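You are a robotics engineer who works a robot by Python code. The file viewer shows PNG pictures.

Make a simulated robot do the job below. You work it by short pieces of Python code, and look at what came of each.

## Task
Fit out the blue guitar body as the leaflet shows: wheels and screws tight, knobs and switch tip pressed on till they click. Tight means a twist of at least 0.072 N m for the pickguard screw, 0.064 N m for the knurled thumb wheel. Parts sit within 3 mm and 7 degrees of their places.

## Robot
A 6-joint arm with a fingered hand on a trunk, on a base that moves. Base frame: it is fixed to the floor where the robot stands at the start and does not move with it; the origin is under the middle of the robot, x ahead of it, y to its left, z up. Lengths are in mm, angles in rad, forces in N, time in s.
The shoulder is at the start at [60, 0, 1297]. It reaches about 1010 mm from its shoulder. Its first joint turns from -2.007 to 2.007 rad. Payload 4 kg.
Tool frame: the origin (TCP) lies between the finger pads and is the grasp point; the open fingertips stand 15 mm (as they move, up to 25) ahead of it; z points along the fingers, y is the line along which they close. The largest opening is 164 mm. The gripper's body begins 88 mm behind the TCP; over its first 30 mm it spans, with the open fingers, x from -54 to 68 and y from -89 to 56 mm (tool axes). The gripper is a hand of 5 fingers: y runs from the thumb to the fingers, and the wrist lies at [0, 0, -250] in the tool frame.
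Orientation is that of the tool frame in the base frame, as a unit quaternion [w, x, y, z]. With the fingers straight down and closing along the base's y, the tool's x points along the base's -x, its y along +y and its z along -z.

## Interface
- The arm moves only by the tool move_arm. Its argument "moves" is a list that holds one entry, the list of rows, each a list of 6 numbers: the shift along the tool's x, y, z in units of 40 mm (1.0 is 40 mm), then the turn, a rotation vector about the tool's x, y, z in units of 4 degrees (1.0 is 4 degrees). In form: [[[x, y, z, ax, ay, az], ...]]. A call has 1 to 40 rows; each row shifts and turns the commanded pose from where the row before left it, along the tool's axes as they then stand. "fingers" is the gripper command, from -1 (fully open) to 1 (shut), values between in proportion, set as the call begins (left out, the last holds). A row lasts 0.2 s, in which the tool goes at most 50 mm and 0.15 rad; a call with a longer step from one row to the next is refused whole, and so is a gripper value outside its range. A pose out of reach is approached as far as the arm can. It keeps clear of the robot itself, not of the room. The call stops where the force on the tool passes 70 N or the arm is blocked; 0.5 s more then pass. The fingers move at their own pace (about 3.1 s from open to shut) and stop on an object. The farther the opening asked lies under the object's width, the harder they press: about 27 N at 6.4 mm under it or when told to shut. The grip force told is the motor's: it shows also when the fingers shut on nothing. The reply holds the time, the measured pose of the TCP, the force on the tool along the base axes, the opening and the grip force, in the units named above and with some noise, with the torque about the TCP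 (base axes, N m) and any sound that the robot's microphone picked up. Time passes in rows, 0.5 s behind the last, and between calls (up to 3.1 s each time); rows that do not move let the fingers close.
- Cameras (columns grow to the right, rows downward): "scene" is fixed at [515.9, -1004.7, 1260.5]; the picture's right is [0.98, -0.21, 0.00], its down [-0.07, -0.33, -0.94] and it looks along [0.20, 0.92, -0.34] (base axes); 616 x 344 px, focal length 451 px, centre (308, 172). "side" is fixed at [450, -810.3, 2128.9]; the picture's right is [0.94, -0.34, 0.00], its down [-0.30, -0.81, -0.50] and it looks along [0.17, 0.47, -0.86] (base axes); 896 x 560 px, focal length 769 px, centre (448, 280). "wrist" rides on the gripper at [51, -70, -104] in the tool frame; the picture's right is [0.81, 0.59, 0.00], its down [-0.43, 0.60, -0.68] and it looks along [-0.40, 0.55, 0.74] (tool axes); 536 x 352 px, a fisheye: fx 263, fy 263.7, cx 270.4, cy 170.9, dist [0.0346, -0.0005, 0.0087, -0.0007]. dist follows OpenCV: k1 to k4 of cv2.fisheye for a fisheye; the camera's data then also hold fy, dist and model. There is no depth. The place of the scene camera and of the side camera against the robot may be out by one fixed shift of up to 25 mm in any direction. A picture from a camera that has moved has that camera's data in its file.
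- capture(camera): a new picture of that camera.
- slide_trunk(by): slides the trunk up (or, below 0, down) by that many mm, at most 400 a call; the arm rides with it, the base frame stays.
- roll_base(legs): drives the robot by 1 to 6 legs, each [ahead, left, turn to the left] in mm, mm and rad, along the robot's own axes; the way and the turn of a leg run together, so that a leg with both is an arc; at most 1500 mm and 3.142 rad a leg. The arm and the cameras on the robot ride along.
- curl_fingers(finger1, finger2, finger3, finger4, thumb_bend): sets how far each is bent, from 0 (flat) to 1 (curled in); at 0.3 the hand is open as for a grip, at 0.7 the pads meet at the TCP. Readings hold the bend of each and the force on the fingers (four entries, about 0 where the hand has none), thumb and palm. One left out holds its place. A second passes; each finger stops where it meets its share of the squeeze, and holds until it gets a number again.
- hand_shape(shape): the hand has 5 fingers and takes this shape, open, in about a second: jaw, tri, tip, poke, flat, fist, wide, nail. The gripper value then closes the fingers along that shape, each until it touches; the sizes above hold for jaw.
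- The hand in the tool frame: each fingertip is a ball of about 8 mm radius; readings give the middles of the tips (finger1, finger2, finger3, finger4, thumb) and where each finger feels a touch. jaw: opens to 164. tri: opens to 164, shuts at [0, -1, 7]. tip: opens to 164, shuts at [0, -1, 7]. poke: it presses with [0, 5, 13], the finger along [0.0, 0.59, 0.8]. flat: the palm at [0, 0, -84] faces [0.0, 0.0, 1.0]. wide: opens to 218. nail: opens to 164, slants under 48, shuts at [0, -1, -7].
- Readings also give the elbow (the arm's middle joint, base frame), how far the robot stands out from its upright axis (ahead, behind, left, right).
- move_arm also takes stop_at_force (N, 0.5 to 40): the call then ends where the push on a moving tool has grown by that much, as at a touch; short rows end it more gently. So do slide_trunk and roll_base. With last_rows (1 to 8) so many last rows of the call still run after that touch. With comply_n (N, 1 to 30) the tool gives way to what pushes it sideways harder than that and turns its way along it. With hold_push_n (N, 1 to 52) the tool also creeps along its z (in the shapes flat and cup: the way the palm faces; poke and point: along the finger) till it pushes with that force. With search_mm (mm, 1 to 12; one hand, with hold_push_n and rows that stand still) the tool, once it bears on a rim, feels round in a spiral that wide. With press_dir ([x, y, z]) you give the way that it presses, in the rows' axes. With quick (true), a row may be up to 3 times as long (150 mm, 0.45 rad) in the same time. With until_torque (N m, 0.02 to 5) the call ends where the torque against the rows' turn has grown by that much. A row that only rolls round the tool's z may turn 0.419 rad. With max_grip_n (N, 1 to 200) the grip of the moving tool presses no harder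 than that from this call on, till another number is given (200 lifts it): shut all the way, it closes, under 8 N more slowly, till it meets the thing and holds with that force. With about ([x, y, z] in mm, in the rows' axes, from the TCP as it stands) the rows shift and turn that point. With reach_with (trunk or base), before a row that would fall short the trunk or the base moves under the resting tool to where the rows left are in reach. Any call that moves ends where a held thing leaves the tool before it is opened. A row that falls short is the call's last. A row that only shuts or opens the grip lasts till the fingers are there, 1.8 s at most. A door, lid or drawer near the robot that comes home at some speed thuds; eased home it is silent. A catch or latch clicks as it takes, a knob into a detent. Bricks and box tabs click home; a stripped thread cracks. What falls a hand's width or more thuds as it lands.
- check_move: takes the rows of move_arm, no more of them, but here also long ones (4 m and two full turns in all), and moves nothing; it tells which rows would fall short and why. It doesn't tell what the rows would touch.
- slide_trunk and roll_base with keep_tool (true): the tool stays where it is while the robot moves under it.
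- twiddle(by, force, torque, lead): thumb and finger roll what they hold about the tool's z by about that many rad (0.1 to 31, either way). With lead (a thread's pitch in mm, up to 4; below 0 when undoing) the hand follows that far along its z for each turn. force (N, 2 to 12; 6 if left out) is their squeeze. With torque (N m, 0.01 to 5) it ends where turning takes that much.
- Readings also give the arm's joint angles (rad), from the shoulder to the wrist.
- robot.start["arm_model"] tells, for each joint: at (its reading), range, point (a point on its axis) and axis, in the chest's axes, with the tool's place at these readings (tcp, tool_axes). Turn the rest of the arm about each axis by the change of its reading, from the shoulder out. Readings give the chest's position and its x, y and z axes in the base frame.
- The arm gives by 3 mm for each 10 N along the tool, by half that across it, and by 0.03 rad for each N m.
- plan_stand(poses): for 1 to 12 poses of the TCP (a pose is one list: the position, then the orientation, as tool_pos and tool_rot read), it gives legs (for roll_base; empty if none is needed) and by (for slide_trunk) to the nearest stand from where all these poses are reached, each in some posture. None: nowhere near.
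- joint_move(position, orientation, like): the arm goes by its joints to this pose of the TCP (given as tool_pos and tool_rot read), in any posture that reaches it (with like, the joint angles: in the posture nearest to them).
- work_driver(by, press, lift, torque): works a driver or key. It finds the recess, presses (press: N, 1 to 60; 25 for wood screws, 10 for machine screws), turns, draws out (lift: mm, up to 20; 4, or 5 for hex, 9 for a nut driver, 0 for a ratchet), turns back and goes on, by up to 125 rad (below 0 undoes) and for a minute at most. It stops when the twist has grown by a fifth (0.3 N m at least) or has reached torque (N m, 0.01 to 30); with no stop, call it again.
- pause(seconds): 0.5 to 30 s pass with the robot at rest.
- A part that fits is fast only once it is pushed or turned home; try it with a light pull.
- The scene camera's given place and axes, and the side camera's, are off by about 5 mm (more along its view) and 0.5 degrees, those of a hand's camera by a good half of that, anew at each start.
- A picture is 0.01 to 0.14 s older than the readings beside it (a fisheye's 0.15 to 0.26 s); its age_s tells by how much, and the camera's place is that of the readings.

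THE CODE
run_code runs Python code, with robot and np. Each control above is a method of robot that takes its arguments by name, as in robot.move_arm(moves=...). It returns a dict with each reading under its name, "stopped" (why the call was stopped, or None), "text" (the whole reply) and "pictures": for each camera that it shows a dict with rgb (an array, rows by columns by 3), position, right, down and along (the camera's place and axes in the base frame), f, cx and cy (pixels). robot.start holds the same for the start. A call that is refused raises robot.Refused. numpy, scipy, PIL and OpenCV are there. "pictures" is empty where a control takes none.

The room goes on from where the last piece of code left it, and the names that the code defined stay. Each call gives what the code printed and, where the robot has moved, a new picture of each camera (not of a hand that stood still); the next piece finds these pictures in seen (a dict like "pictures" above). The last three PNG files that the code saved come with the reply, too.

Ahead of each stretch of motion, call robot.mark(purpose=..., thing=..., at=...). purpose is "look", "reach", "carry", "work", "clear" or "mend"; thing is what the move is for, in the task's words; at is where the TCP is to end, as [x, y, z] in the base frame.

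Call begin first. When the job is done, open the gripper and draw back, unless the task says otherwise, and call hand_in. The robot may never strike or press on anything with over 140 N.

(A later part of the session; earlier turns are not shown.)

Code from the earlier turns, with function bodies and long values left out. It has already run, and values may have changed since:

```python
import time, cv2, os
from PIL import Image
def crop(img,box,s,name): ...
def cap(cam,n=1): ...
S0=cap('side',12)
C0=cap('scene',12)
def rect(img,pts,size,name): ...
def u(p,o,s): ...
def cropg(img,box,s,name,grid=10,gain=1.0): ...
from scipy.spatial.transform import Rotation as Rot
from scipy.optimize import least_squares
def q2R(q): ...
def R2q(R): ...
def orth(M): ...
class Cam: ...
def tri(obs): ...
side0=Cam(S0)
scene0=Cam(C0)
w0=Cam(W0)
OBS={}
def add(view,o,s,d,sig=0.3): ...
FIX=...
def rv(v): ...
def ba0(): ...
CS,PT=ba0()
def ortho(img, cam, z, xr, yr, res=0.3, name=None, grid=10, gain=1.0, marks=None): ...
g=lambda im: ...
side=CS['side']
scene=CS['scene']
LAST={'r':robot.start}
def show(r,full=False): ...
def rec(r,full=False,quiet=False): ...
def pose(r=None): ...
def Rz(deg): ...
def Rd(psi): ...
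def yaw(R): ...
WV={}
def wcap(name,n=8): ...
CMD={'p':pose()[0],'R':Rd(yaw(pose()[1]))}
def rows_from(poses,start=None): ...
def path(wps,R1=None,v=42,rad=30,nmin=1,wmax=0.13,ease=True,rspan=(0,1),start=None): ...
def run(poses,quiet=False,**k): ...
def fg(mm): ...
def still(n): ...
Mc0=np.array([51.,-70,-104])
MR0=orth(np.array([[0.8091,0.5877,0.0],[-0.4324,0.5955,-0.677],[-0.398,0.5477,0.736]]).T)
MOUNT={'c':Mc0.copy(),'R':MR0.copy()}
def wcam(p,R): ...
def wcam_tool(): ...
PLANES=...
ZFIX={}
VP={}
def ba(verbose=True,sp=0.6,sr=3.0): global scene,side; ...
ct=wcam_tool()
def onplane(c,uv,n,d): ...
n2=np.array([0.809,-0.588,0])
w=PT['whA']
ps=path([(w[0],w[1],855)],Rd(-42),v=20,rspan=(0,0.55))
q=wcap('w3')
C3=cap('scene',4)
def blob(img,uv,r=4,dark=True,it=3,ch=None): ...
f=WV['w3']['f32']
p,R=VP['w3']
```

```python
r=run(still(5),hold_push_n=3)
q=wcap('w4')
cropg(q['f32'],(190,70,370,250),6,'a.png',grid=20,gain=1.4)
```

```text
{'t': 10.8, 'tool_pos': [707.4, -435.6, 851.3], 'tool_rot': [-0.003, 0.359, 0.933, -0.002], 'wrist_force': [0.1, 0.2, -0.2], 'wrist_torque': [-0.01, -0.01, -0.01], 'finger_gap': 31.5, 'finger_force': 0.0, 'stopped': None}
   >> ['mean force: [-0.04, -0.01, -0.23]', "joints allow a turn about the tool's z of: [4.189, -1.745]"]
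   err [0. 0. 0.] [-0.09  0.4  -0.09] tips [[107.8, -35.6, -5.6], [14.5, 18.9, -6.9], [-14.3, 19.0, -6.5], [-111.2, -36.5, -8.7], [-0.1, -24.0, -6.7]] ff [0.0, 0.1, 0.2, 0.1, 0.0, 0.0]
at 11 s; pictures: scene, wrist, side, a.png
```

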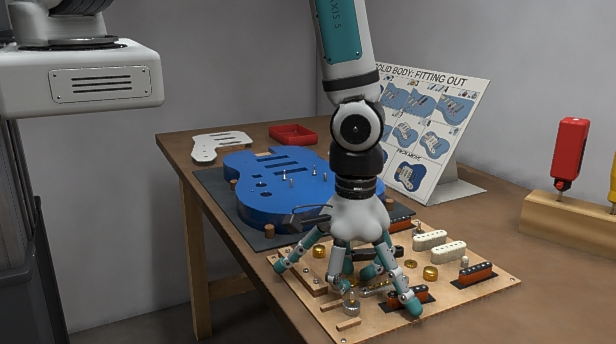

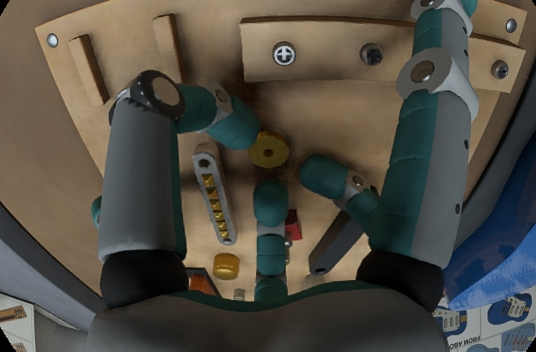

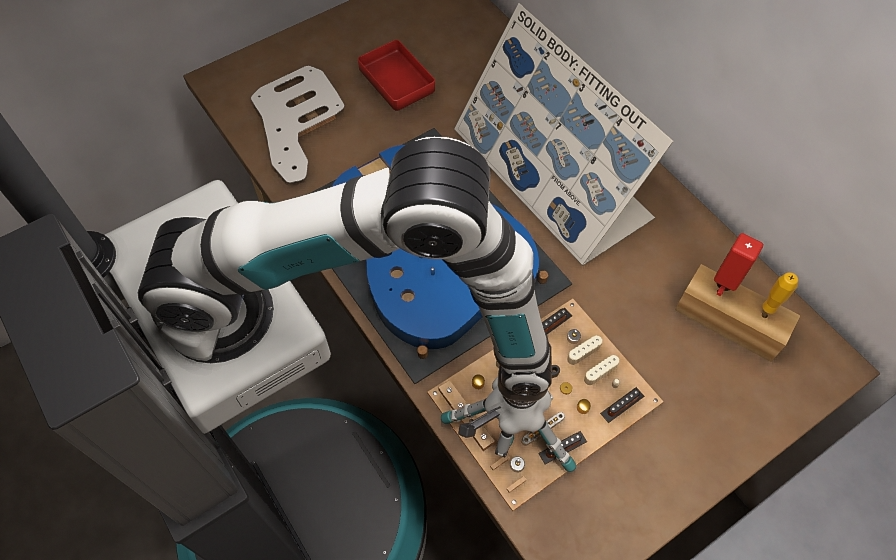

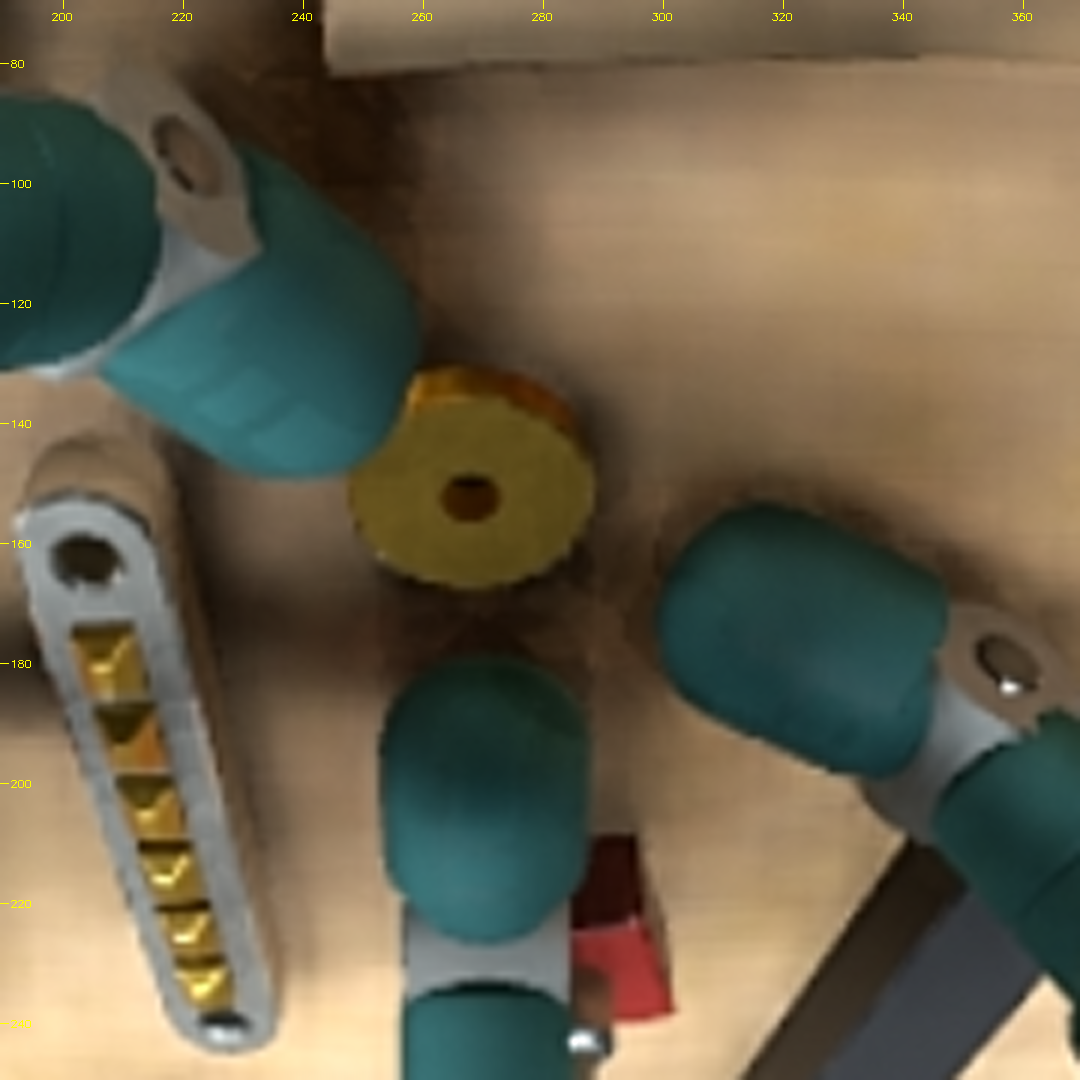

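```python
def runrows(rows,quiet=False,**k):
    r=robot.move_arm(moves=[[[float(x) for x in row] for row in rows]],**k); rec(r,quiet=quiet)
    CMD['p']=pose()[0]
    if not quiet: print('   tips',r['fingertips'],'ff',r['finger forces'],'tilt',np.degrees(Rot.from_matrix(pose()[1]@CMD['R'].T).as_rotvec()))
    return r
Z6=[0]*6
r=runrows([[-1.0/40,-0.7/40,1.5/40,0,0,0]]+[Z6]*7,hold_push_n=3)
q=wcap('w5')
cropg(q['f32'],(190,70,370,250),6,'a.png',grid=20,gain=1.4)
```

```text
{'t': 12.6, 'tool_pos': [707.2, -437.7, 845.3], 'tool_rot': [-0.002, 0.359, 0.933, -0.002], 'wrist_force': [-1.0, 0.2, 1.3], 'wrist_torque': [0.04, 0.0, 0.01], 'finger_gap': 32.2, 'finger_force': 0.1, 'stopped': None}
   >> ['mean force: [-0.06, 0.16, 2.31]', 'touch: [-, [14.0, 18.5, 0.2], [-14.9, 19.7, -0.1], -, [0.0, -23.9, -0.1]]', "joints allow a turn about the tool's z of: [4.189, -1.745]"]
   tips [[112.5, -36.2, -11.4], [14.4, 19.7, -8.3], [-14.0, 19.4, -9.0], [-111.2, -36.5, -8.7], [0.0, -23.7, -7.7]] ff [0.1, 0.8, 0.7, 0.0, 0.8, 0.1] tilt [-0.13  0.3  -0.09]
at 13 s; pictures: scene, wrist, side, a.png
```

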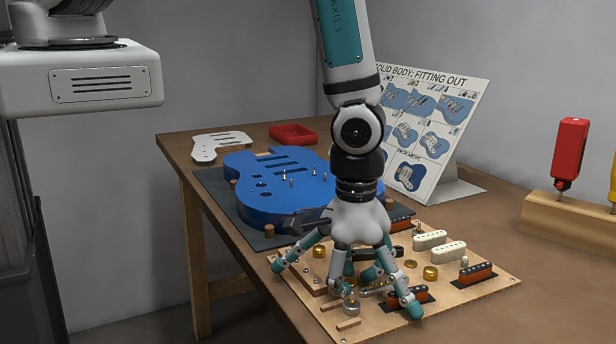

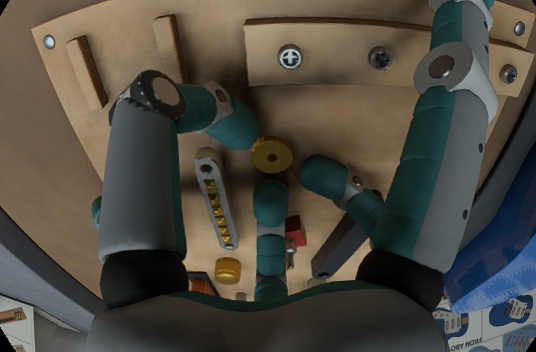

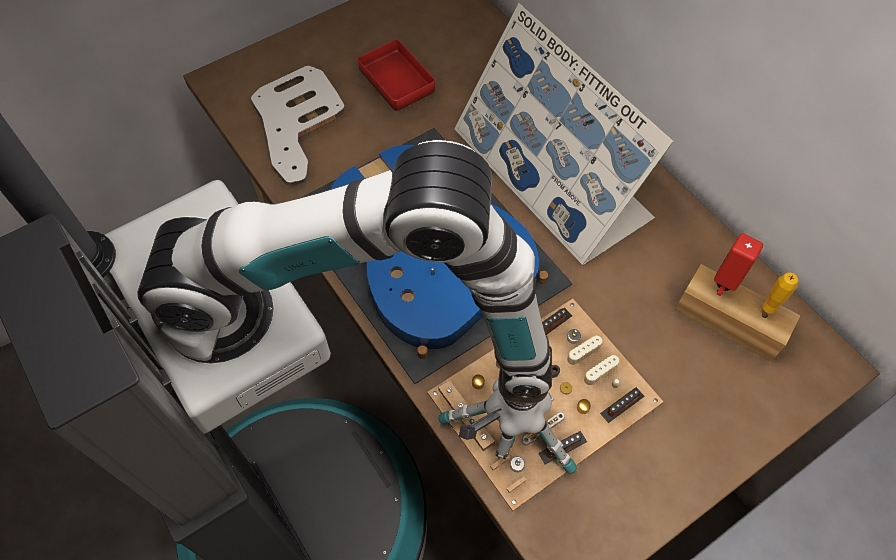

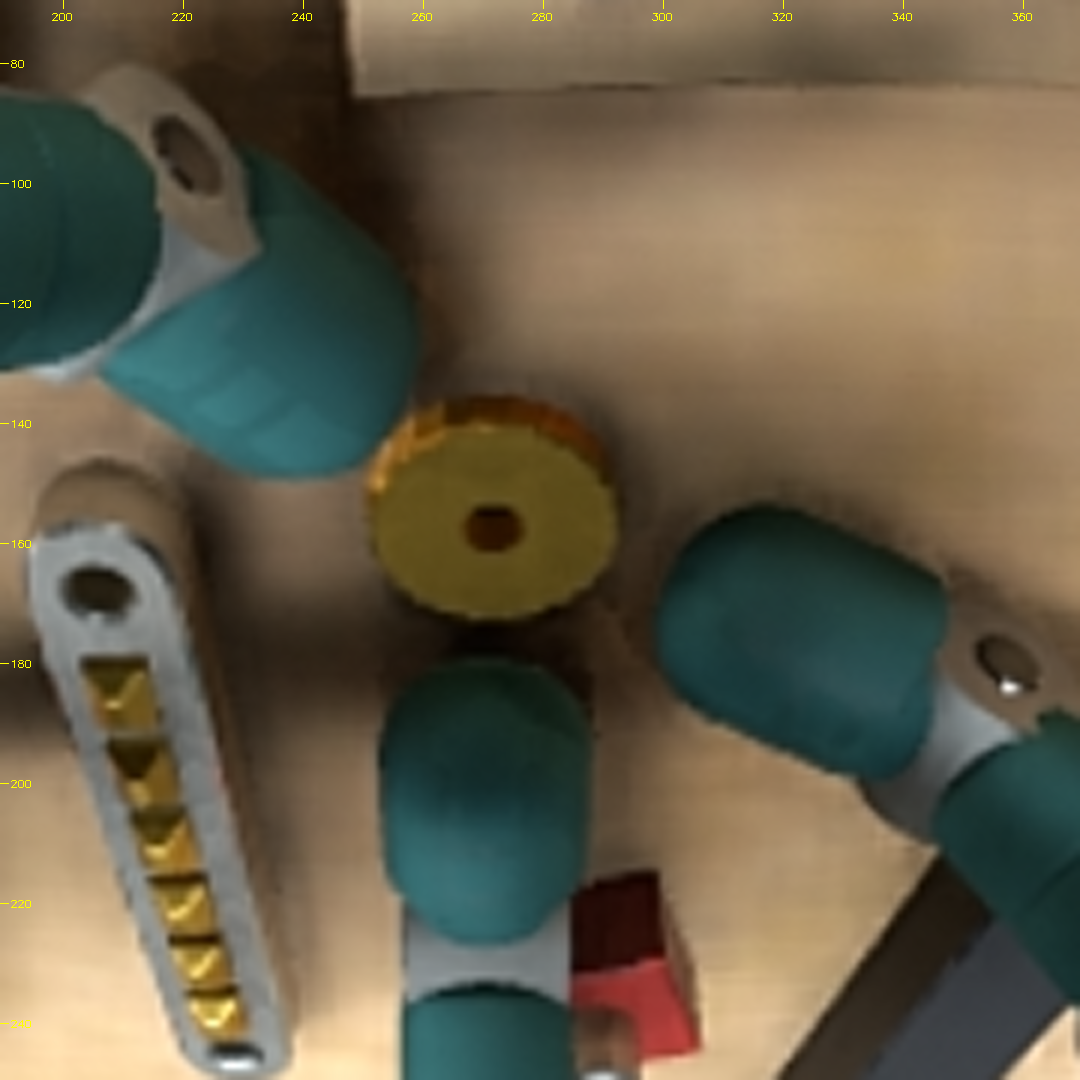

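```python
ZB=845.3
r=runrows([Z6]*5,fingers=1,max_grip_n=5,hold_push_n=3)
q=wcap('w6')
cropg(q['f32'],(190,70,370,250),6,'a.png',grid=20,gain=1.4)
```

```text
{'t': 14.1, 'tool_pos': [706.8, -437.5, 845.4], 'tool_rot': [-0.003, 0.358, 0.934, -0.003], 'wrist_force': [-0.8, -0.5, 3.6], 'wrist_torque': [-0.11, 0.09, 0.0], 'finger_gap': 17.8, 'finger_force': 4.7, 'stopped': None}
   >> ['mean force: [0.15, -0.19, 3.17]', 'touch: [[106.9, -33.9, 0.5], [7.8, 9.2, -3.1], [-6.9, 7.7, -4.8], [-108.7, -34.4, -0.8], [1.4, -11.0, -3.9]]', "joints allow a turn about the tool's z of: [4.189, -1.745]"]
   tips [[106.9, -34.8, -6.2], [10.0, 14.6, -6.9], [-8.5, 12.6, -8.2], [-107.9, -33.7, -6.0], [-0.6, -16.2, -8.3]] ff [1.8, 3.1, 1.3, 1.7, 3.8, 0.0] tilt [-0.2   0.44  0.06]
at 14 s; pictures: scene, wrist, side, a.png
```

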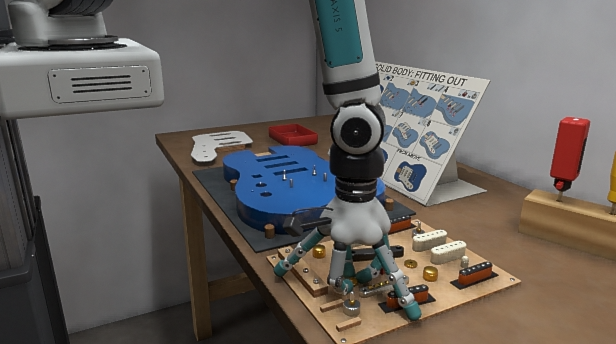

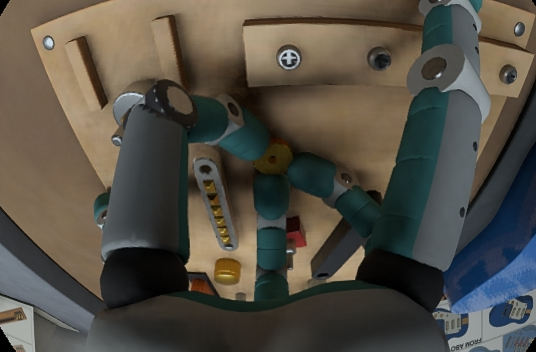

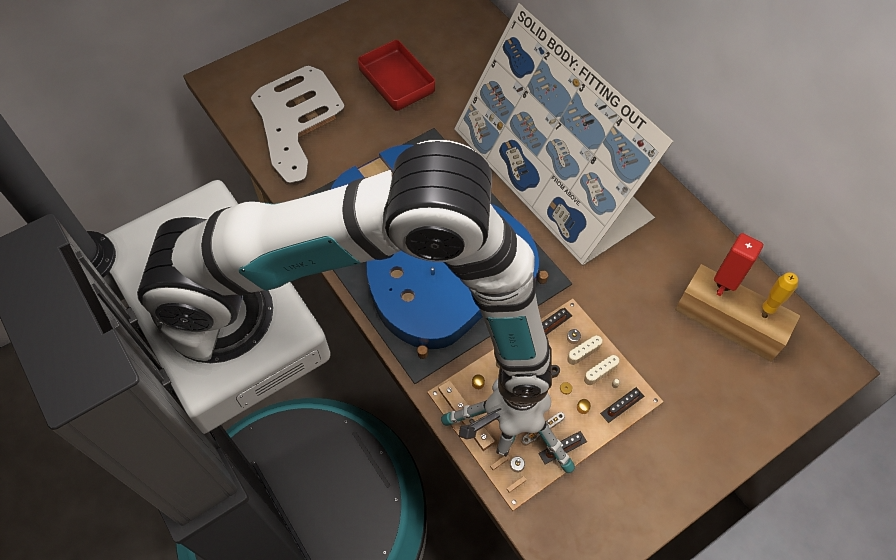

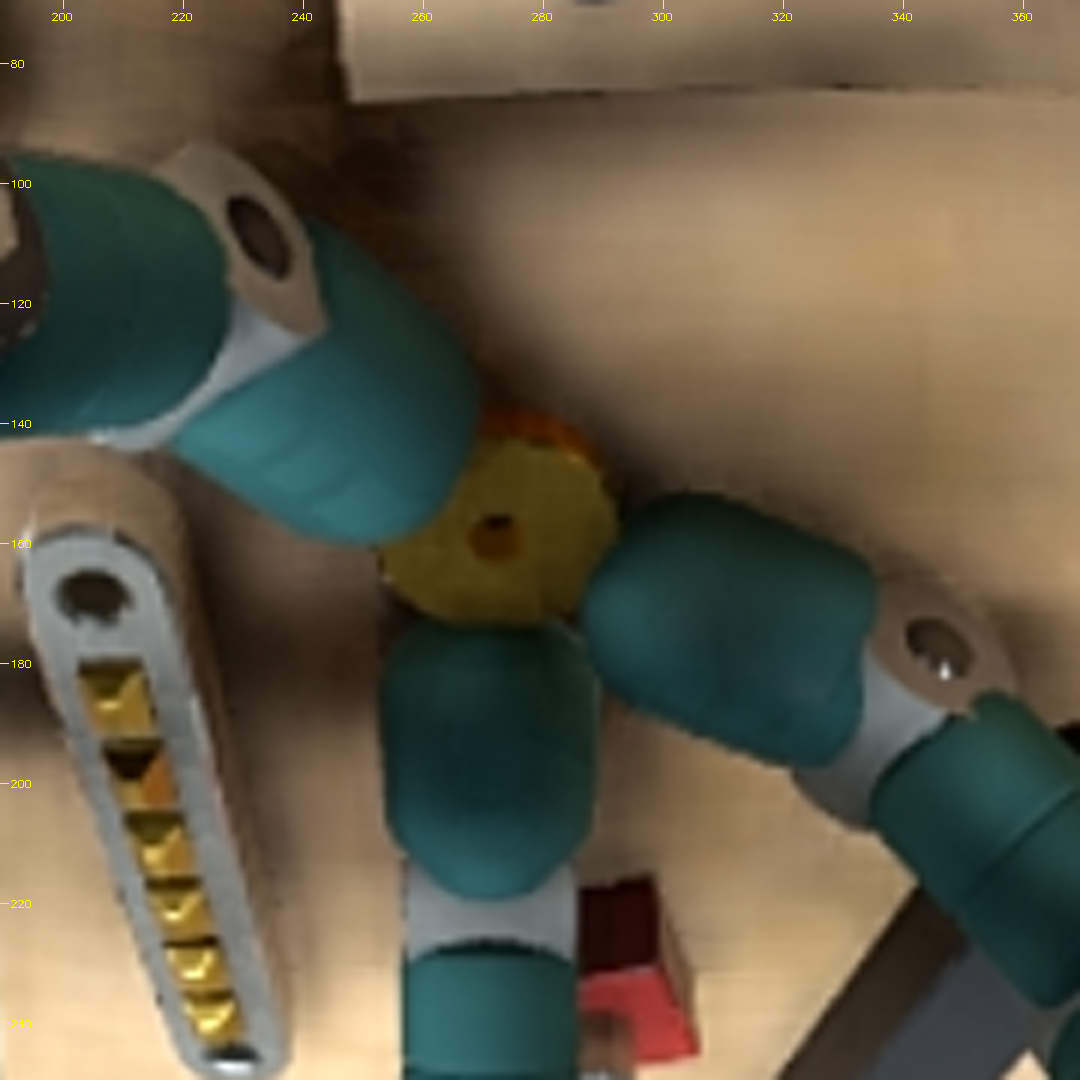

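```python
robot.mark(purpose='carry',thing='knurled thumb wheel',at=[664,-85,915])
p=CMD['p'].copy()
ps=[(p+[0,0,dz],CMD['R']) for dz in (4,12,20,28,38,50)]
r=run(ps)
q=wcap('w7'); C=cap('scene',4)
cropg(q['f32'],(220,110,330,210),9,'a.png',grid=10,gain=1.5)
cropg(C['f32'],(310,210,400,290),10,'b.png')
```

```text
{'t': 15.8, 'tool_pos': [707.1, -436.4, 897.2], 'tool_rot': [0.0, 0.358, 0.934, 0.002], 'wrist_force': [-0.6, 0.2, -1.5], 'wrist_torque': [-0.03, 0.03, 0.0], 'finger_gap': 18.0, 'finger_force': 2.9, 'stopped': None}
   >> ['touch: [-, [9.7, 8.4, -2.5], -, -, [1.0, -11.6, -0.7]]', "joints allow a turn about the tool's z of: [4.189, -1.745]"]
   err [0.3 1.1 1.8] [ 0.21 -0.08  0.06] tips [[102.4, -33.0, -2.5], [10.0, 14.6, -6.9], [-8.5, 12.6, -8.2], [-102.4, -32.5, -1.9], [-0.6, -16.2, -8.3]] ff [0.1, 1.4, 0.1, 0.1, 1.4, 0.0]
at 16 s; pictures: scene, wrist, side, a.png, b.png
```

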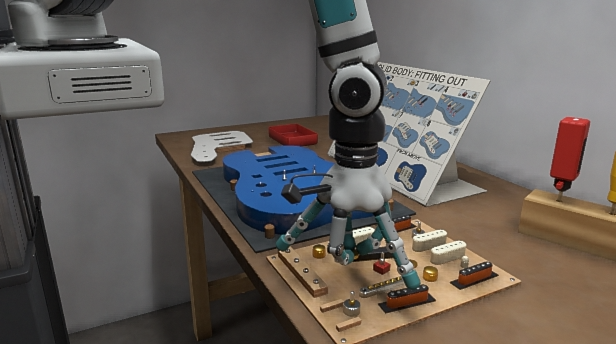

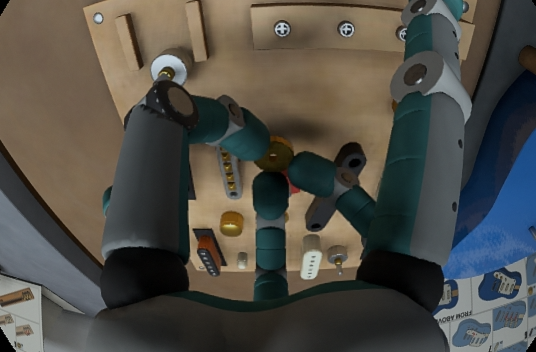

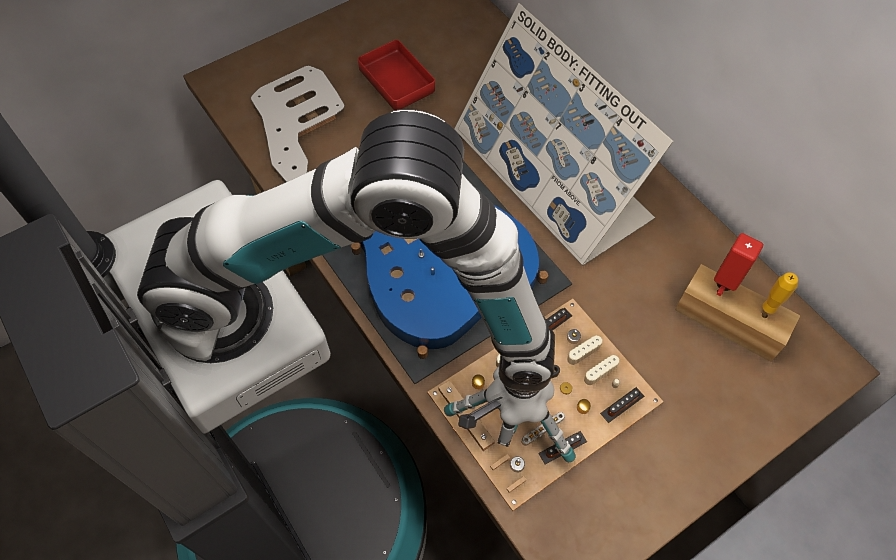

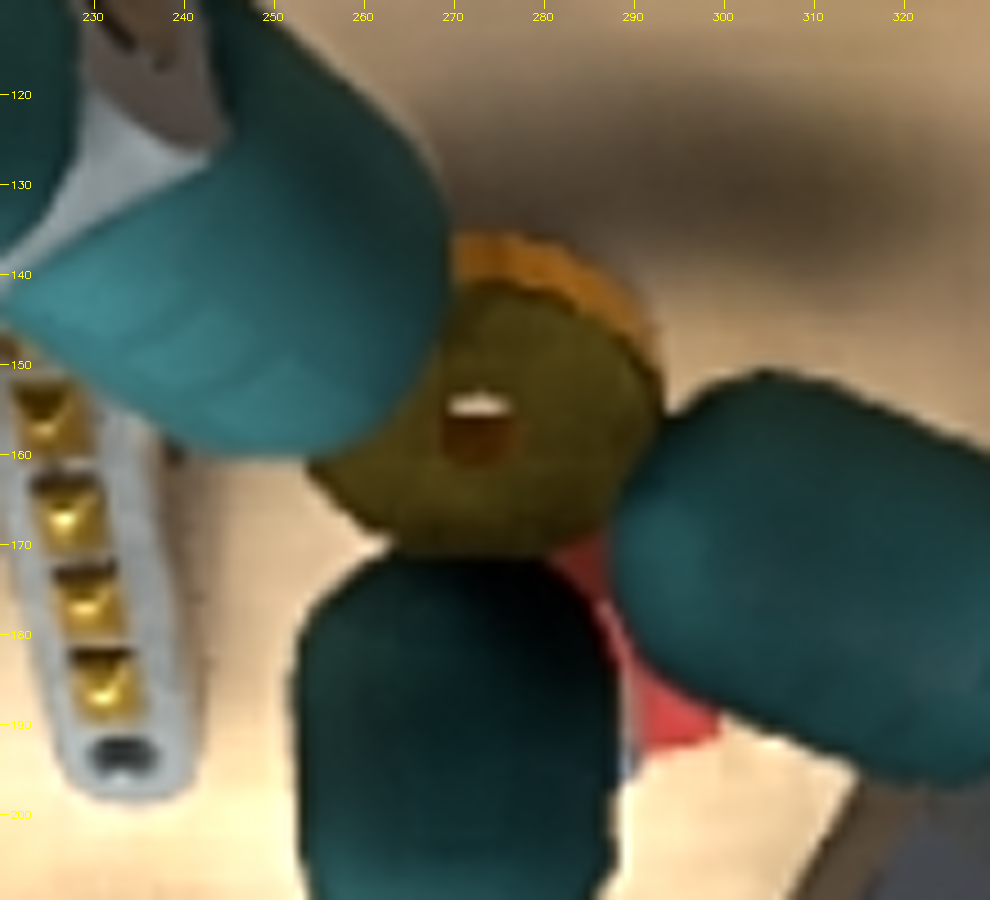

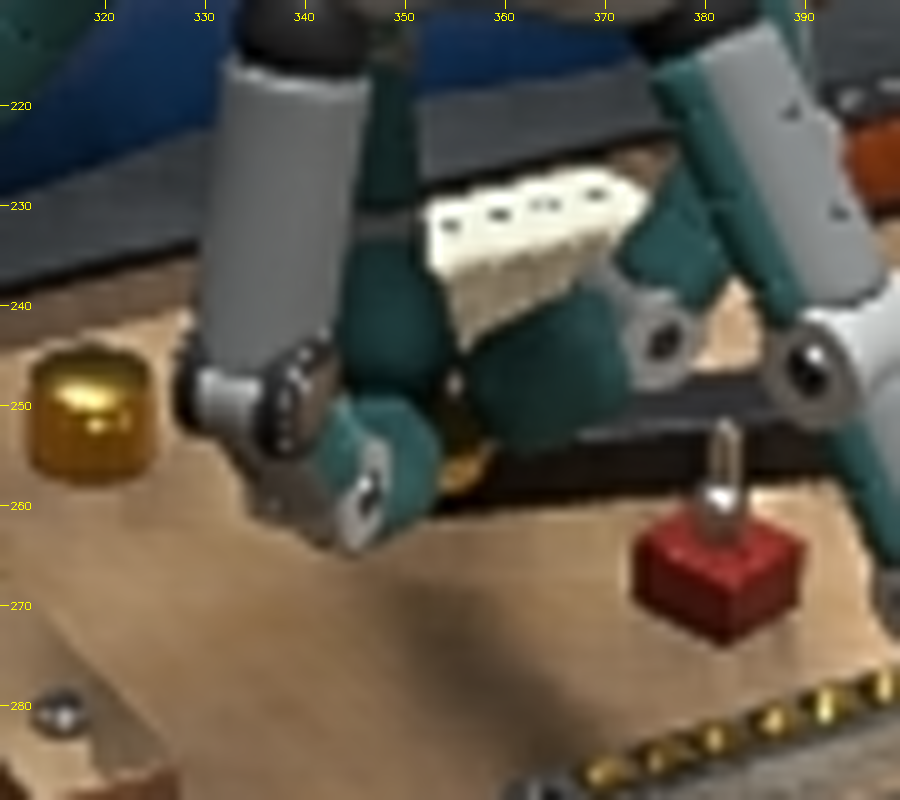

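```python
from scipy.ndimage import map_coordinates, binary_dilation, gaussian_filter
def fingermask(img,grow=2):
    f=gaussian_filter(img,(0.7,0.7,0)); r,g,b=f[...,0],f[...,1],f[...,2]
    m=(g>r*1.35+2)&(b>r*1.25+2)&(b<g*1.3)
    return binary_dilation(m,iterations=grow)
def samp(img,uv,order=3):
    uv=np.asarray(uv,np.float32); sh=uv.shape[:-1]; u=uv.reshape(-1,1,2)-.5
    out=[cv2.remap(img,u[i:i+30000,:,0],u[i:i+30000,:,1],cv2.INTER_CUBIC if order==3 else cv2.INTER_NEAREST,borderMode=cv2.BORDER_REPLICATE) for i in range(0,len(u),30000)]
    return np.concatenate(out).reshape(sh+img.shape[2:])
def circ(c,r,R=np.eye(3),a0=0,a1=360,n=48):
    a=np.radians(np.linspace(a0,a1,n,endpoint=(a1-a0)<360)); 
    return np.c_[r*np.cos(a),r*np.sin(a),0*a]@R.T+c, np.c_[-np.sin(a),np.cos(a),0*a]@R.T
def seg(a,b,n=12,trim=0.06):
    a=np.array(a,float); b=np.array(b,float); t=np.linspace(trim,1-trim,n)[:,None]
    return a+(b-a)*t, np.tile((b-a)/np.linalg.norm(b-a),(n,1))
def cat(L): return np.concatenate([l[0] for l in L]),np.concatenate([l[1] for l in L])
def find_edges(img,uv,nrm,search,mask=None,thr=4.):
    s=np.arange(-search-1,search+1.01,0.25); P_=uv[:,None]+s[None,:,None]*nrm[:,None]
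    tg=np.c_[-nrm[:,1],nrm[:,0]][:,None]
    pr=(samp(img,P_)*2+samp(img,P_+.6*tg)+samp(img,P_-.6*tg))/4
    if pr.ndim==2: pr=pr[...,None]
    g=np.linalg.norm(pr[:,4:]-pr[:,:-4],axis=2); sg=s[2:-2]
    gw=g*np.exp(-.5*(sg/(search*0.9))**2); pk=np.zeros_like(g,bool); pk[:,1:-1]=(g[:,1:-1]>=g[:,:-2])&(g[:,1:-1]>g[:,2:])
    j=np.clip(np.argmax(gw*pk,1),1,len(sg)-2); i=np.arange(len(uv)); a,b,c=g[i,j-1],g[i,j],g[i,j+1]
    off=sg[j]+0.25*np.clip(.5*(a-c)/(a-2*b+c-1e-9),-1,1); E=uv+off[:,None]*nrm
    ok=(b>thr)&pk[i,j]&(uv[:,0]>3)&(uv[:,1]>3)&(uv[:,0]<img.shape[1]-3)&(uv[:,1]<img.shape[0]-3)
    if mask is not None: ok&=samp(mask.astype(np.float32),E,0)<.5
    return E,ok,b
def efit(views,x0,prior=None,searches=(3,2,1.5,1.2),thr=4.,fs=0.3):
    """views: list of (img,mask,fn); fn(x)->(cam,points,tangents)"""
    x=np.array(x0,float)
    for se in searches:
        D=[]
        for img,mask,fn in views:
            cam,P_,T=fn(x); uv=cam.proj(P_); t=cam.proj(P_+.05*T)-uv; t/=np.linalg.norm(t,axis=1,keepdims=True)+1e-12; n=np.c_[t[:,1],-t[:,0]]
            E,ok,b=find_edges(img,uv,n,se,mask,thr); D.append((E,ok,n))
        def f(x):
            r=[]
            for (img,mask,fn),(E,ok,n) in zip(views,D):
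                cam,P_,T=fn(x); e=(((cam.proj(P_)-E)*n).sum(1)[ok])/fs; r.append(np.sign(e)*np.sqrt(2*np.log1p(e*e/2)))
            if prior: r.append(np.atleast_1d(prior(x)))
            return np.concatenate(r)
        s=least_squares(f,x); x=s.x
    sd=np.sqrt(np.diag(np.linalg.pinv(s.jac.T@s.jac)))
    return x,sd,D,np.sqrt(np.mean(s.fun**2))*fs
def overlay(img,box,s,pts=(),edges=None,name=None,gain=1.3,grid=10):
    im=cropg(img,box,s,None,grid=grid,gain=gain); o=np.array(box[:2])
    cols=[(255,0,255),(0,255,0),(0,255,255),(255,128,0)]
    for k,P_ in enumerate(pts):
        for p in np.atleast_2d(P_):
            if np.all(np.abs(p)<5000): cv2.circle(im,tuple(np.round((p-o)*s-.5).astype(int).tolist()),1,cols[k%4],-1)
    if edges is not None:
        for p in edges[0][edges[1]]: cv2.circle(im,tuple(np.round((p-o)*s-.5).astype(int).tolist()),1,(255,0,0),-1)
    if name: Image.fromarray(im).save(name)
    return im
ct=wcam_tool()
def wheel_model(x,cam):
    c=x[:3]; R=rv([x[3],x[4],0]); r,rh,t=x[5:8]
    a=np.degrees(np.arctan2(*(cam.c-c)[[1,0]]))
    return (cam,)+cat([circ(c,r,R,n=60),circ(c,rh,R,n=16),circ(c+R[:,2]*t,r,R,a-65,a+65,20)])
img=WV['w5']['f32']; c0=onplane(ct,(272.3,158),(0,0,1),-4)
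x,sd,D,rms=efit([(img,fingermask(img),lambda x:wheel_model(x,ct))],np.r_[c0,0,0,10.5,2.3,4],prior=lambda x:[(x[2]+x[7])/.05,x[3]/.005,x[4]/.005])
print(x,sd,rms); WH=x[5:8].copy()
i1=overlay(img,(240,125,305,190),10,[ct.proj(wheel_model(x,ct)[1])],D[0])
img=WV['w7']['f32']
x,sd,D,rms=efit([(img,fingermask(img),lambda x:wheel_model(x,ct))],np.r_[c0,0,0,WH],prior=lambda x:np.r_[(x[5:8]-WH)/.02,(x[2]+3.5)/1.5])
print(x,sd,rms,np.degrees(x[3:5]))
i2=overlay(img,(240,125,305,190),10,[ct.proj(wheel_model(x,ct)[1])],D[0])
Image.fromarray(np.hstack([i1,i2])).save('a.png')
```

```text
[-0.03 -1.3  -4.53 -0.    0.   10.72  2.57  4.53] [0.06 0.08 0.13 0.   0.   0.04 0.06 0.12] 0.3088561441294599
[ 0.03  0.03 -3.14  0.02  0.04 10.72  2.57  4.53] [0.29 0.44 0.64 0.01 0.01 0.02 0.02 0.02] 0.2966032096180228 [1.06 2.13]
at 16 s; pictures: a.png
```

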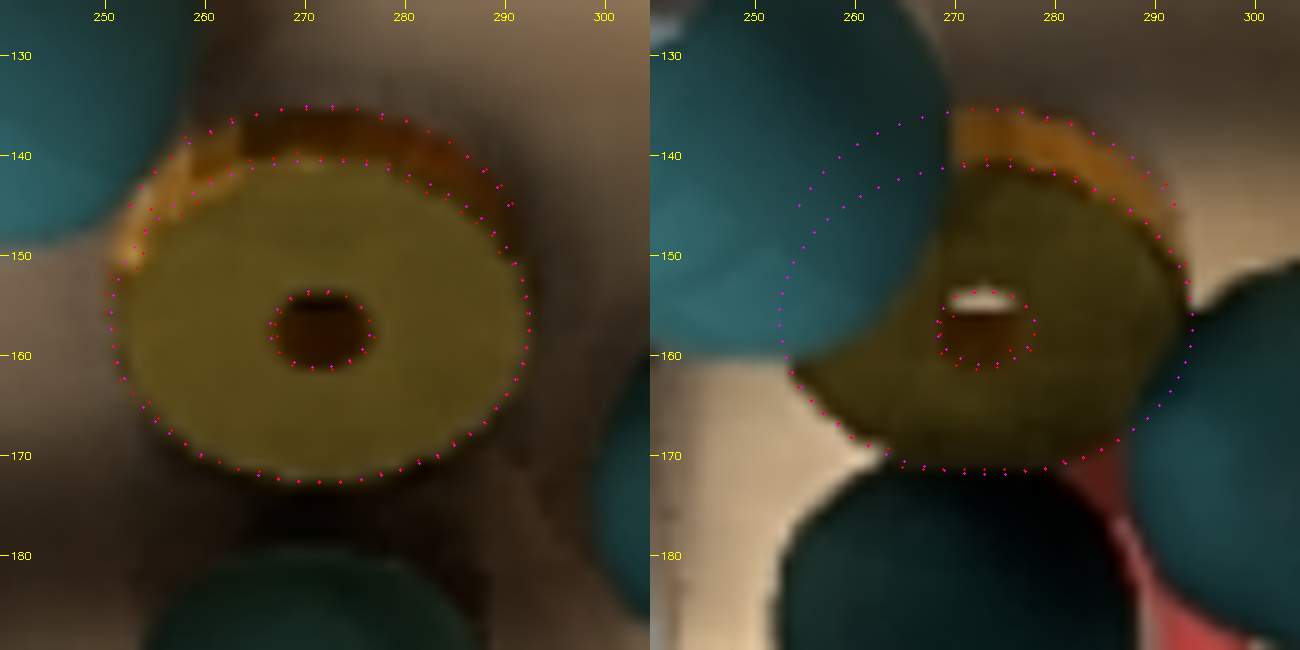

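```python
t=PT['post1']; p=CMD['p']
ps=path([(p[0]-3,p[1]+25,960),(t[0]+3,t[1]-30,960),(t[0],t[1],938)],Rd(-42),v=40,rad=40)
print(len(ps))
r=run(ps)
q=wcap('w8'); C8=cap('scene',4); S8=cap('side',4)
cropg(q['f32'],(150,0,450,290),4,'a.png',grid=20,gain=1.3)
cropg(C8['f32'],(230,130,350,210),10,'b.png')
```

```text
13
{'t': 18.9, 'tool_pos': [666.7, -85.1, 937.1], 'tool_rot': [0.001, 0.358, 0.934, 0.001], 'wrist_force': [-0.4, 0.2, 0.5], 'wrist_torque': [0.0, 0.01, 0.07], 'finger_gap': 16.5, 'finger_force': 5.1, 'stopped': None}
   >> ['touch: [-, [9.8, 7.7, -0.3], [-6.0, 9.7, -0.8], -, [-1.4, -10.8, 0.1]]', "joints allow a turn about the tool's z of: [3.316, -2.618]"]
   err [ 1.7   0.28 -0.9 ] [ 0.07 -0.15  0.06] tips [[101.7, -33.4, -1.2], [10.2, 12.5, -8.4], [-10.0, 13.2, -7.6], [-101.2, -33.6, -1.1], [0.4, -15.4, -6.9]] ff [0.0, 2.3, 2.5, 0.0, 3.1, 0.0]
at 19 s; pictures: scene, wrist, side, a.png, b.png
```

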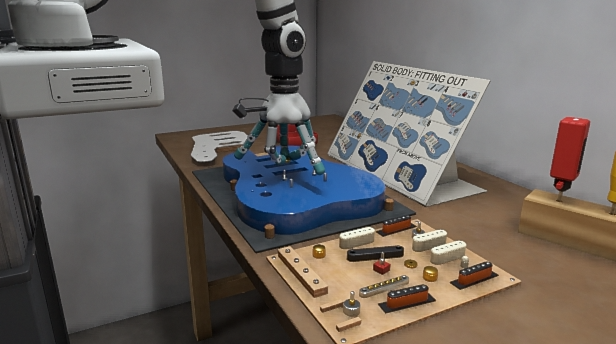

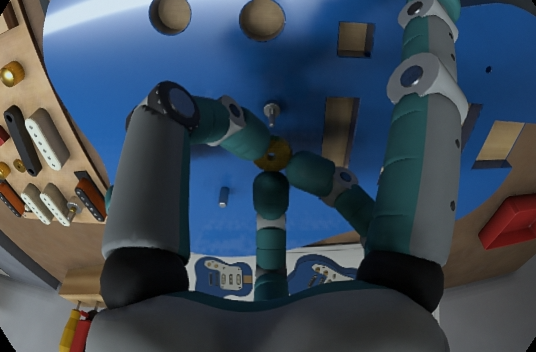

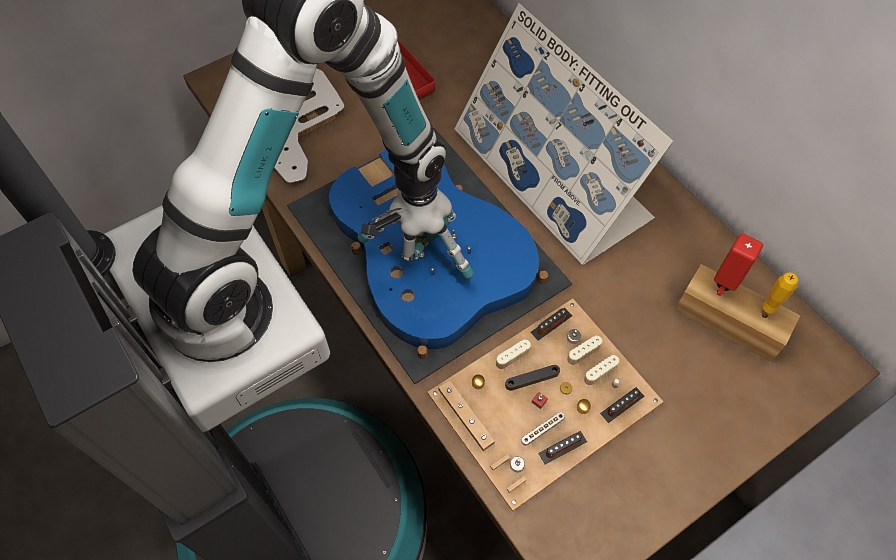

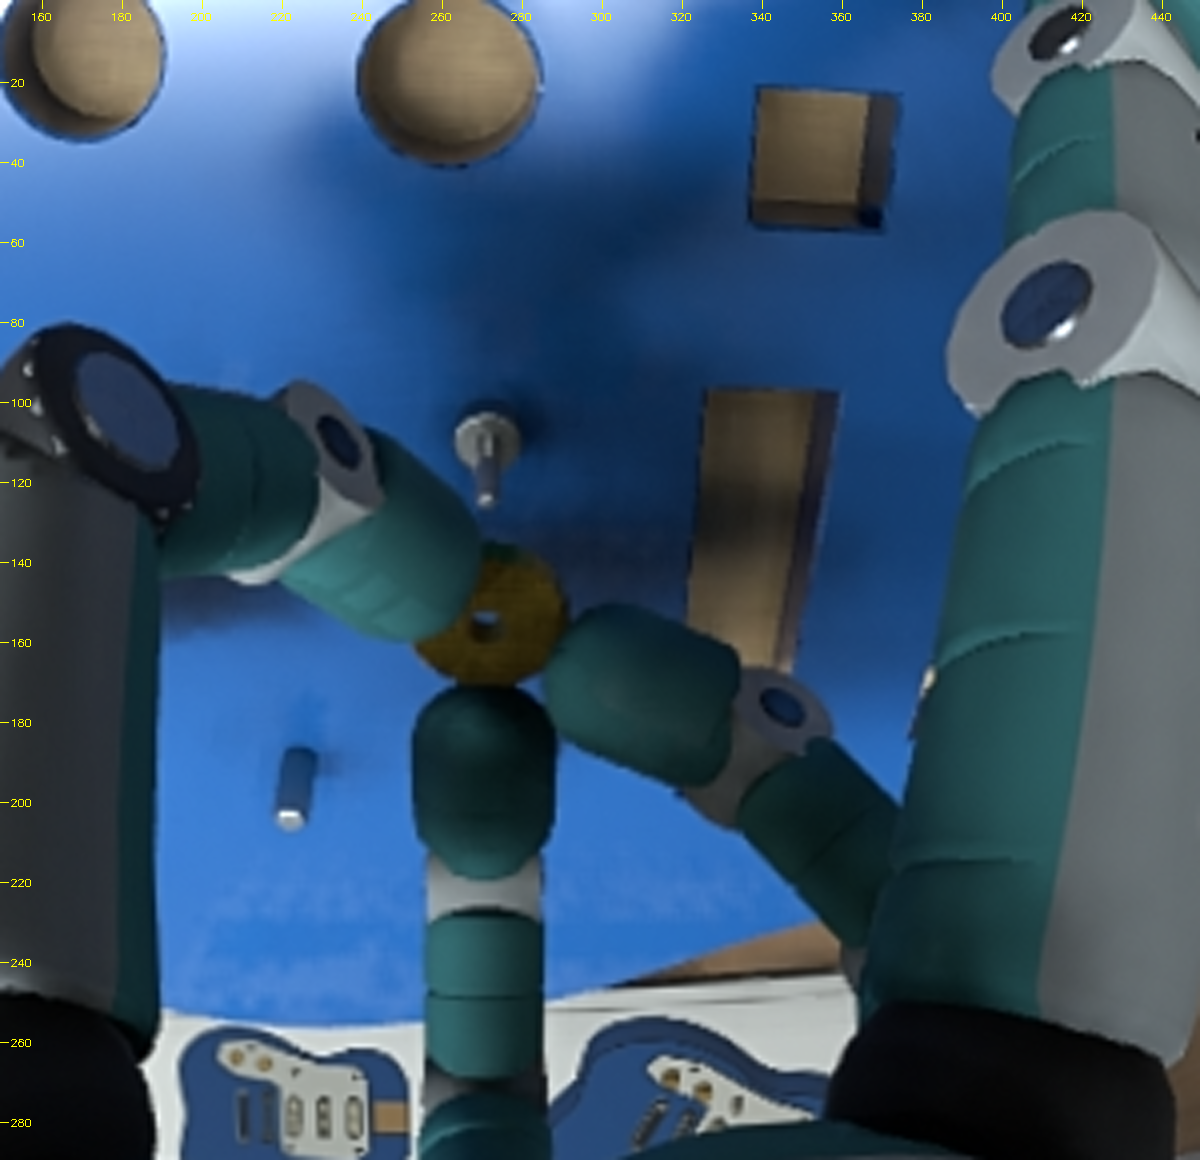

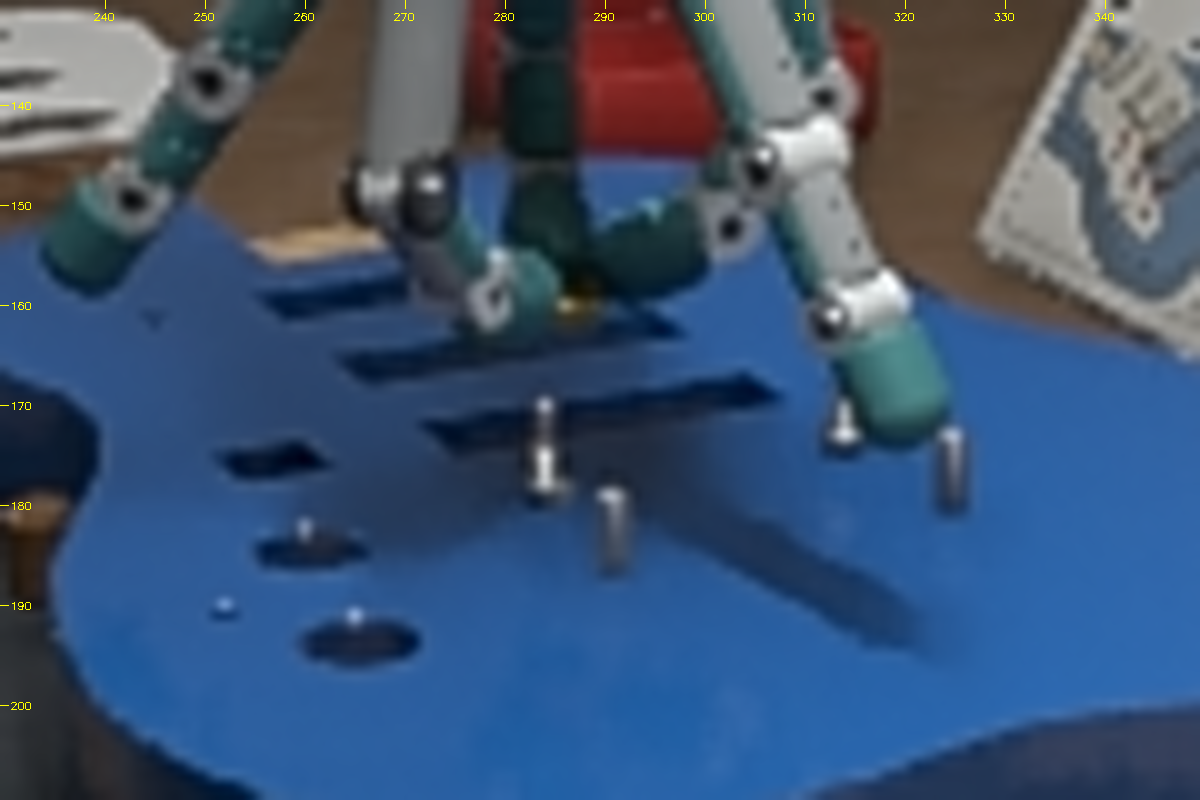

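```python
IMG={'side':S0['f32'],'scene':C0['f32']}
def img_of(v): return IMG[v] if v in IMG else WV[v]['f32']
MASKS={}
def mask_of(v):
    if v not in MASKS:
        m=fingermask(img_of(v))
        if v in WV:
            cam=wcam_tool(); mm=np.zeros(m.shape,np.uint8)
            tp=np.array(WV[v]['read']['fingertips']) if WV[v].get('read') else np.array(robot.start['fingertips'])
            # rough silhouettes of thumb, finger 1 and palm
            cv2.fillPoly(mm,[np.array([(80,352),(85,300),(180,283),(270,295),(360,272),(450,290),(450,352)])],1)
            if np.hypot(*tp[4][:2])<45:
                cv2.fillPoly(mm,[np.array([(95,310),(98,120),(125,68),(185,68),(203,100),(192,310)])],1)
                cv2.fillPoly(mm,[np.array([(190,90),(215,76),(235,88),(250,125),(215,148),(190,145)])],1)
            else:
                cv2.fillPoly(mm,[np.array([(95,310),(76,110),(105,0),(172,0),(165,100),(192,310)])],1)
            cv2.fillPoly(mm,[np.array([(355,300),(380,170),(380,60),(395,0),(480,0),(502,100),(460,300)])],1)
            cv2.fillPoly(mm,[np.array([(252,310),(252,200),(290,200),(290,310)])],1)
            cv2.fillPoly(mm,[np.array([(325,160),(370,165),(400,230),(365,250),(320,200)])],1)
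            m=m|(mm>0)
        MASKS[v]=m
    return MASKS[v]
ZG=PT['h3'][2]
rects={'sw':[(271,716),(339,678),(378,730),(313,771)],'k1':[(221,370),(481,231),(517,286),(268,427)],'k2':[(327,501),(586,357),(627,414),(372,560)],'k3':[(432,636),(694,487),(735,545),(479,696)]}
SHAPE={}
def rect_pts(c,L,Wd,th):
    a=np.array([np.cos(th),np.sin(th),0]); b=np.array([-a[1],a[0],0]); c=np.array(c,float)
    return [c-a*L/2+b*Wd/2,c+a*L/2+b*Wd/2,c+a*L/2-b*Wd/2,c-a*L/2-b*Wd/2]
def poly(Pn,step=1.5,trim=1.5):
    out=[]
    for i in range(len(Pn)):
        a,b=Pn[i],Pn[(i+1)%len(Pn)]; L=np.linalg.norm(b-a); out.append(seg(a,b,max(3,int(round(L/step/4)*4)),trim/L))
    return cat(out)
def poly_n(Pn,ns): return cat([seg(Pn[i],Pn[(i+1)%len(Pn)],ns[i%len(ns)],1.8/np.linalg.norm(Pn[(i+1)%len(Pn)]-Pn[i])) for i in range(len(Pn))])
for k,c in rects.items():
    Q=side.onz(np.array(c)/7+[340,145],ZG); c0=Q.mean(0); L=np.linalg.norm(Q[1]-Q[0]); Wd=np.linalg.norm(Q[2]-Q[1])
    ns=(40,12) if L>40 else (12,12)
    x,sd,D,rms=efit([(IMG['side'],None,lambda x:(side,)+poly_n(rect_pts([x[0],x[1],ZG],x[2],x[3],x[4]),ns))],[c0[0],c0[1],L,Wd,0.25],searches=(1,0.8))
    print(k,x,np.degrees(x[4]),sd,rms)
    Q=rect_pts([x[0],x[1],ZG],x[2],x[3],x[4])
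    for i in range(4):
        n=k+'_%d'%i; PT[n]=Q[i]; OBS['side'][n]=(side.proj(Q[i]),0.2); PLANES[0].append(n)
        SHAPE[n]=('corner',(Q[i-1]-Q[i])/np.linalg.norm(Q[i-1]-Q[i]),(Q[(i+1)%4]-Q[i])/np.linalg.norm(Q[(i+1)%4]-Q[i]))
for k in ('pot1','pot2'):
    x,sd,D,rms=efit([(IMG['side'],None,lambda x:(side,)+circ([x[0],x[1],ZG],x[2]))],[*PT[k][:2],12.5],searches=(1,0.8)); print(k,x,rms); SHAPE[k]=('circle',x[2]); OBS['side'][k]=(side.proj([x[0],x[1],ZG]),0.15)
for k in ('h1','h2','h3','h4'): SHAPE[k]=('circle',2.3)
def shape_pts(k,c):
    s=SHAPE[k]
    if s[0]=='circle': return circ(c,s[1],n=int(np.clip(s[1]*5,16,60)))
    return cat([seg(c+s[1]*1.5,c+s[1]*13,14,0),seg(c+s[2]*1.5,c+s[2]*13,14,0)])
def measure(v,keys,searches=(3,1.5,1.),sig=0.3,verbose=True,cam=None):
    img=img_of(v); m=mask_of(v); cam=cam or CS.get(v) or wcam(*WV[v]['pose']); out={}
    for k in keys:
        X=PT[k]; uv=cam.proj(X)
        if not(-10<uv[0]<img.shape[1]+10 and -10<uv[1]<img.shape[0]+10): continue
        ray=(X-cam.c)/np.linalg.norm(X-cam.c)
        if -ray[2]<0.42: continue
        x,sd,D,rms=efit([(img,m,lambda x:(cam,)+shape_pts(k,np.array([x[0],x[1],X[2]])))],X[:2],prior=lambda x:(x-X[:2])/5,searches=searches)
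        if D[0][1].mean()>0.6 and sd.max()<0.35 and rms<0.33:
            out[k]=cam.proj([x[0],x[1],X[2]]); OBS.setdefault(v,{})[k]=(out[k],sig)
            if verbose: print(k,out[k]-uv,round(rms,2),end='; ')
    return out
GK=[k for k in SHAPE]
img=WV['w8']['f32']; cam=wcam(*WV['w8']['pose'])
overlay(img,(130,0,530,230),3.4,[np.concatenate([cam.proj(shape_pts(k,PT[k])[0]) for k in GK]),cam.proj([PT['post1'],PT['stud2']])],name='a.png');
```

```text
sw [608.41 -46.01  21.32  21.22   0.25] 14.294759573457494 [0.13 0.14 0.27 0.28 0.02] 0.14245812272760486
k1 [661.85  75.26  85.07  23.35   0.25] 14.39419097383584 [0.15 0.09 0.3  0.17 0.  ] 0.14407847820259503
k2 [675.29  22.93  85.01  23.35   0.26] 14.665391544130015 [0.14 0.09 0.29 0.16 0.  ] 0.14149164946342127
k3 [688.92 -29.25  85.31  23.33   0.25] 14.425188909111002 [0.15 0.09 0.3  0.16 0.  ] 0.16765013671980525
pot1 [ 610.69 -102.19   12.47] 0.23933130633597044
pot2 [ 614.47 -155.61   12.58] 0.29499902375193154
at 19 s; pictures: a.png
```

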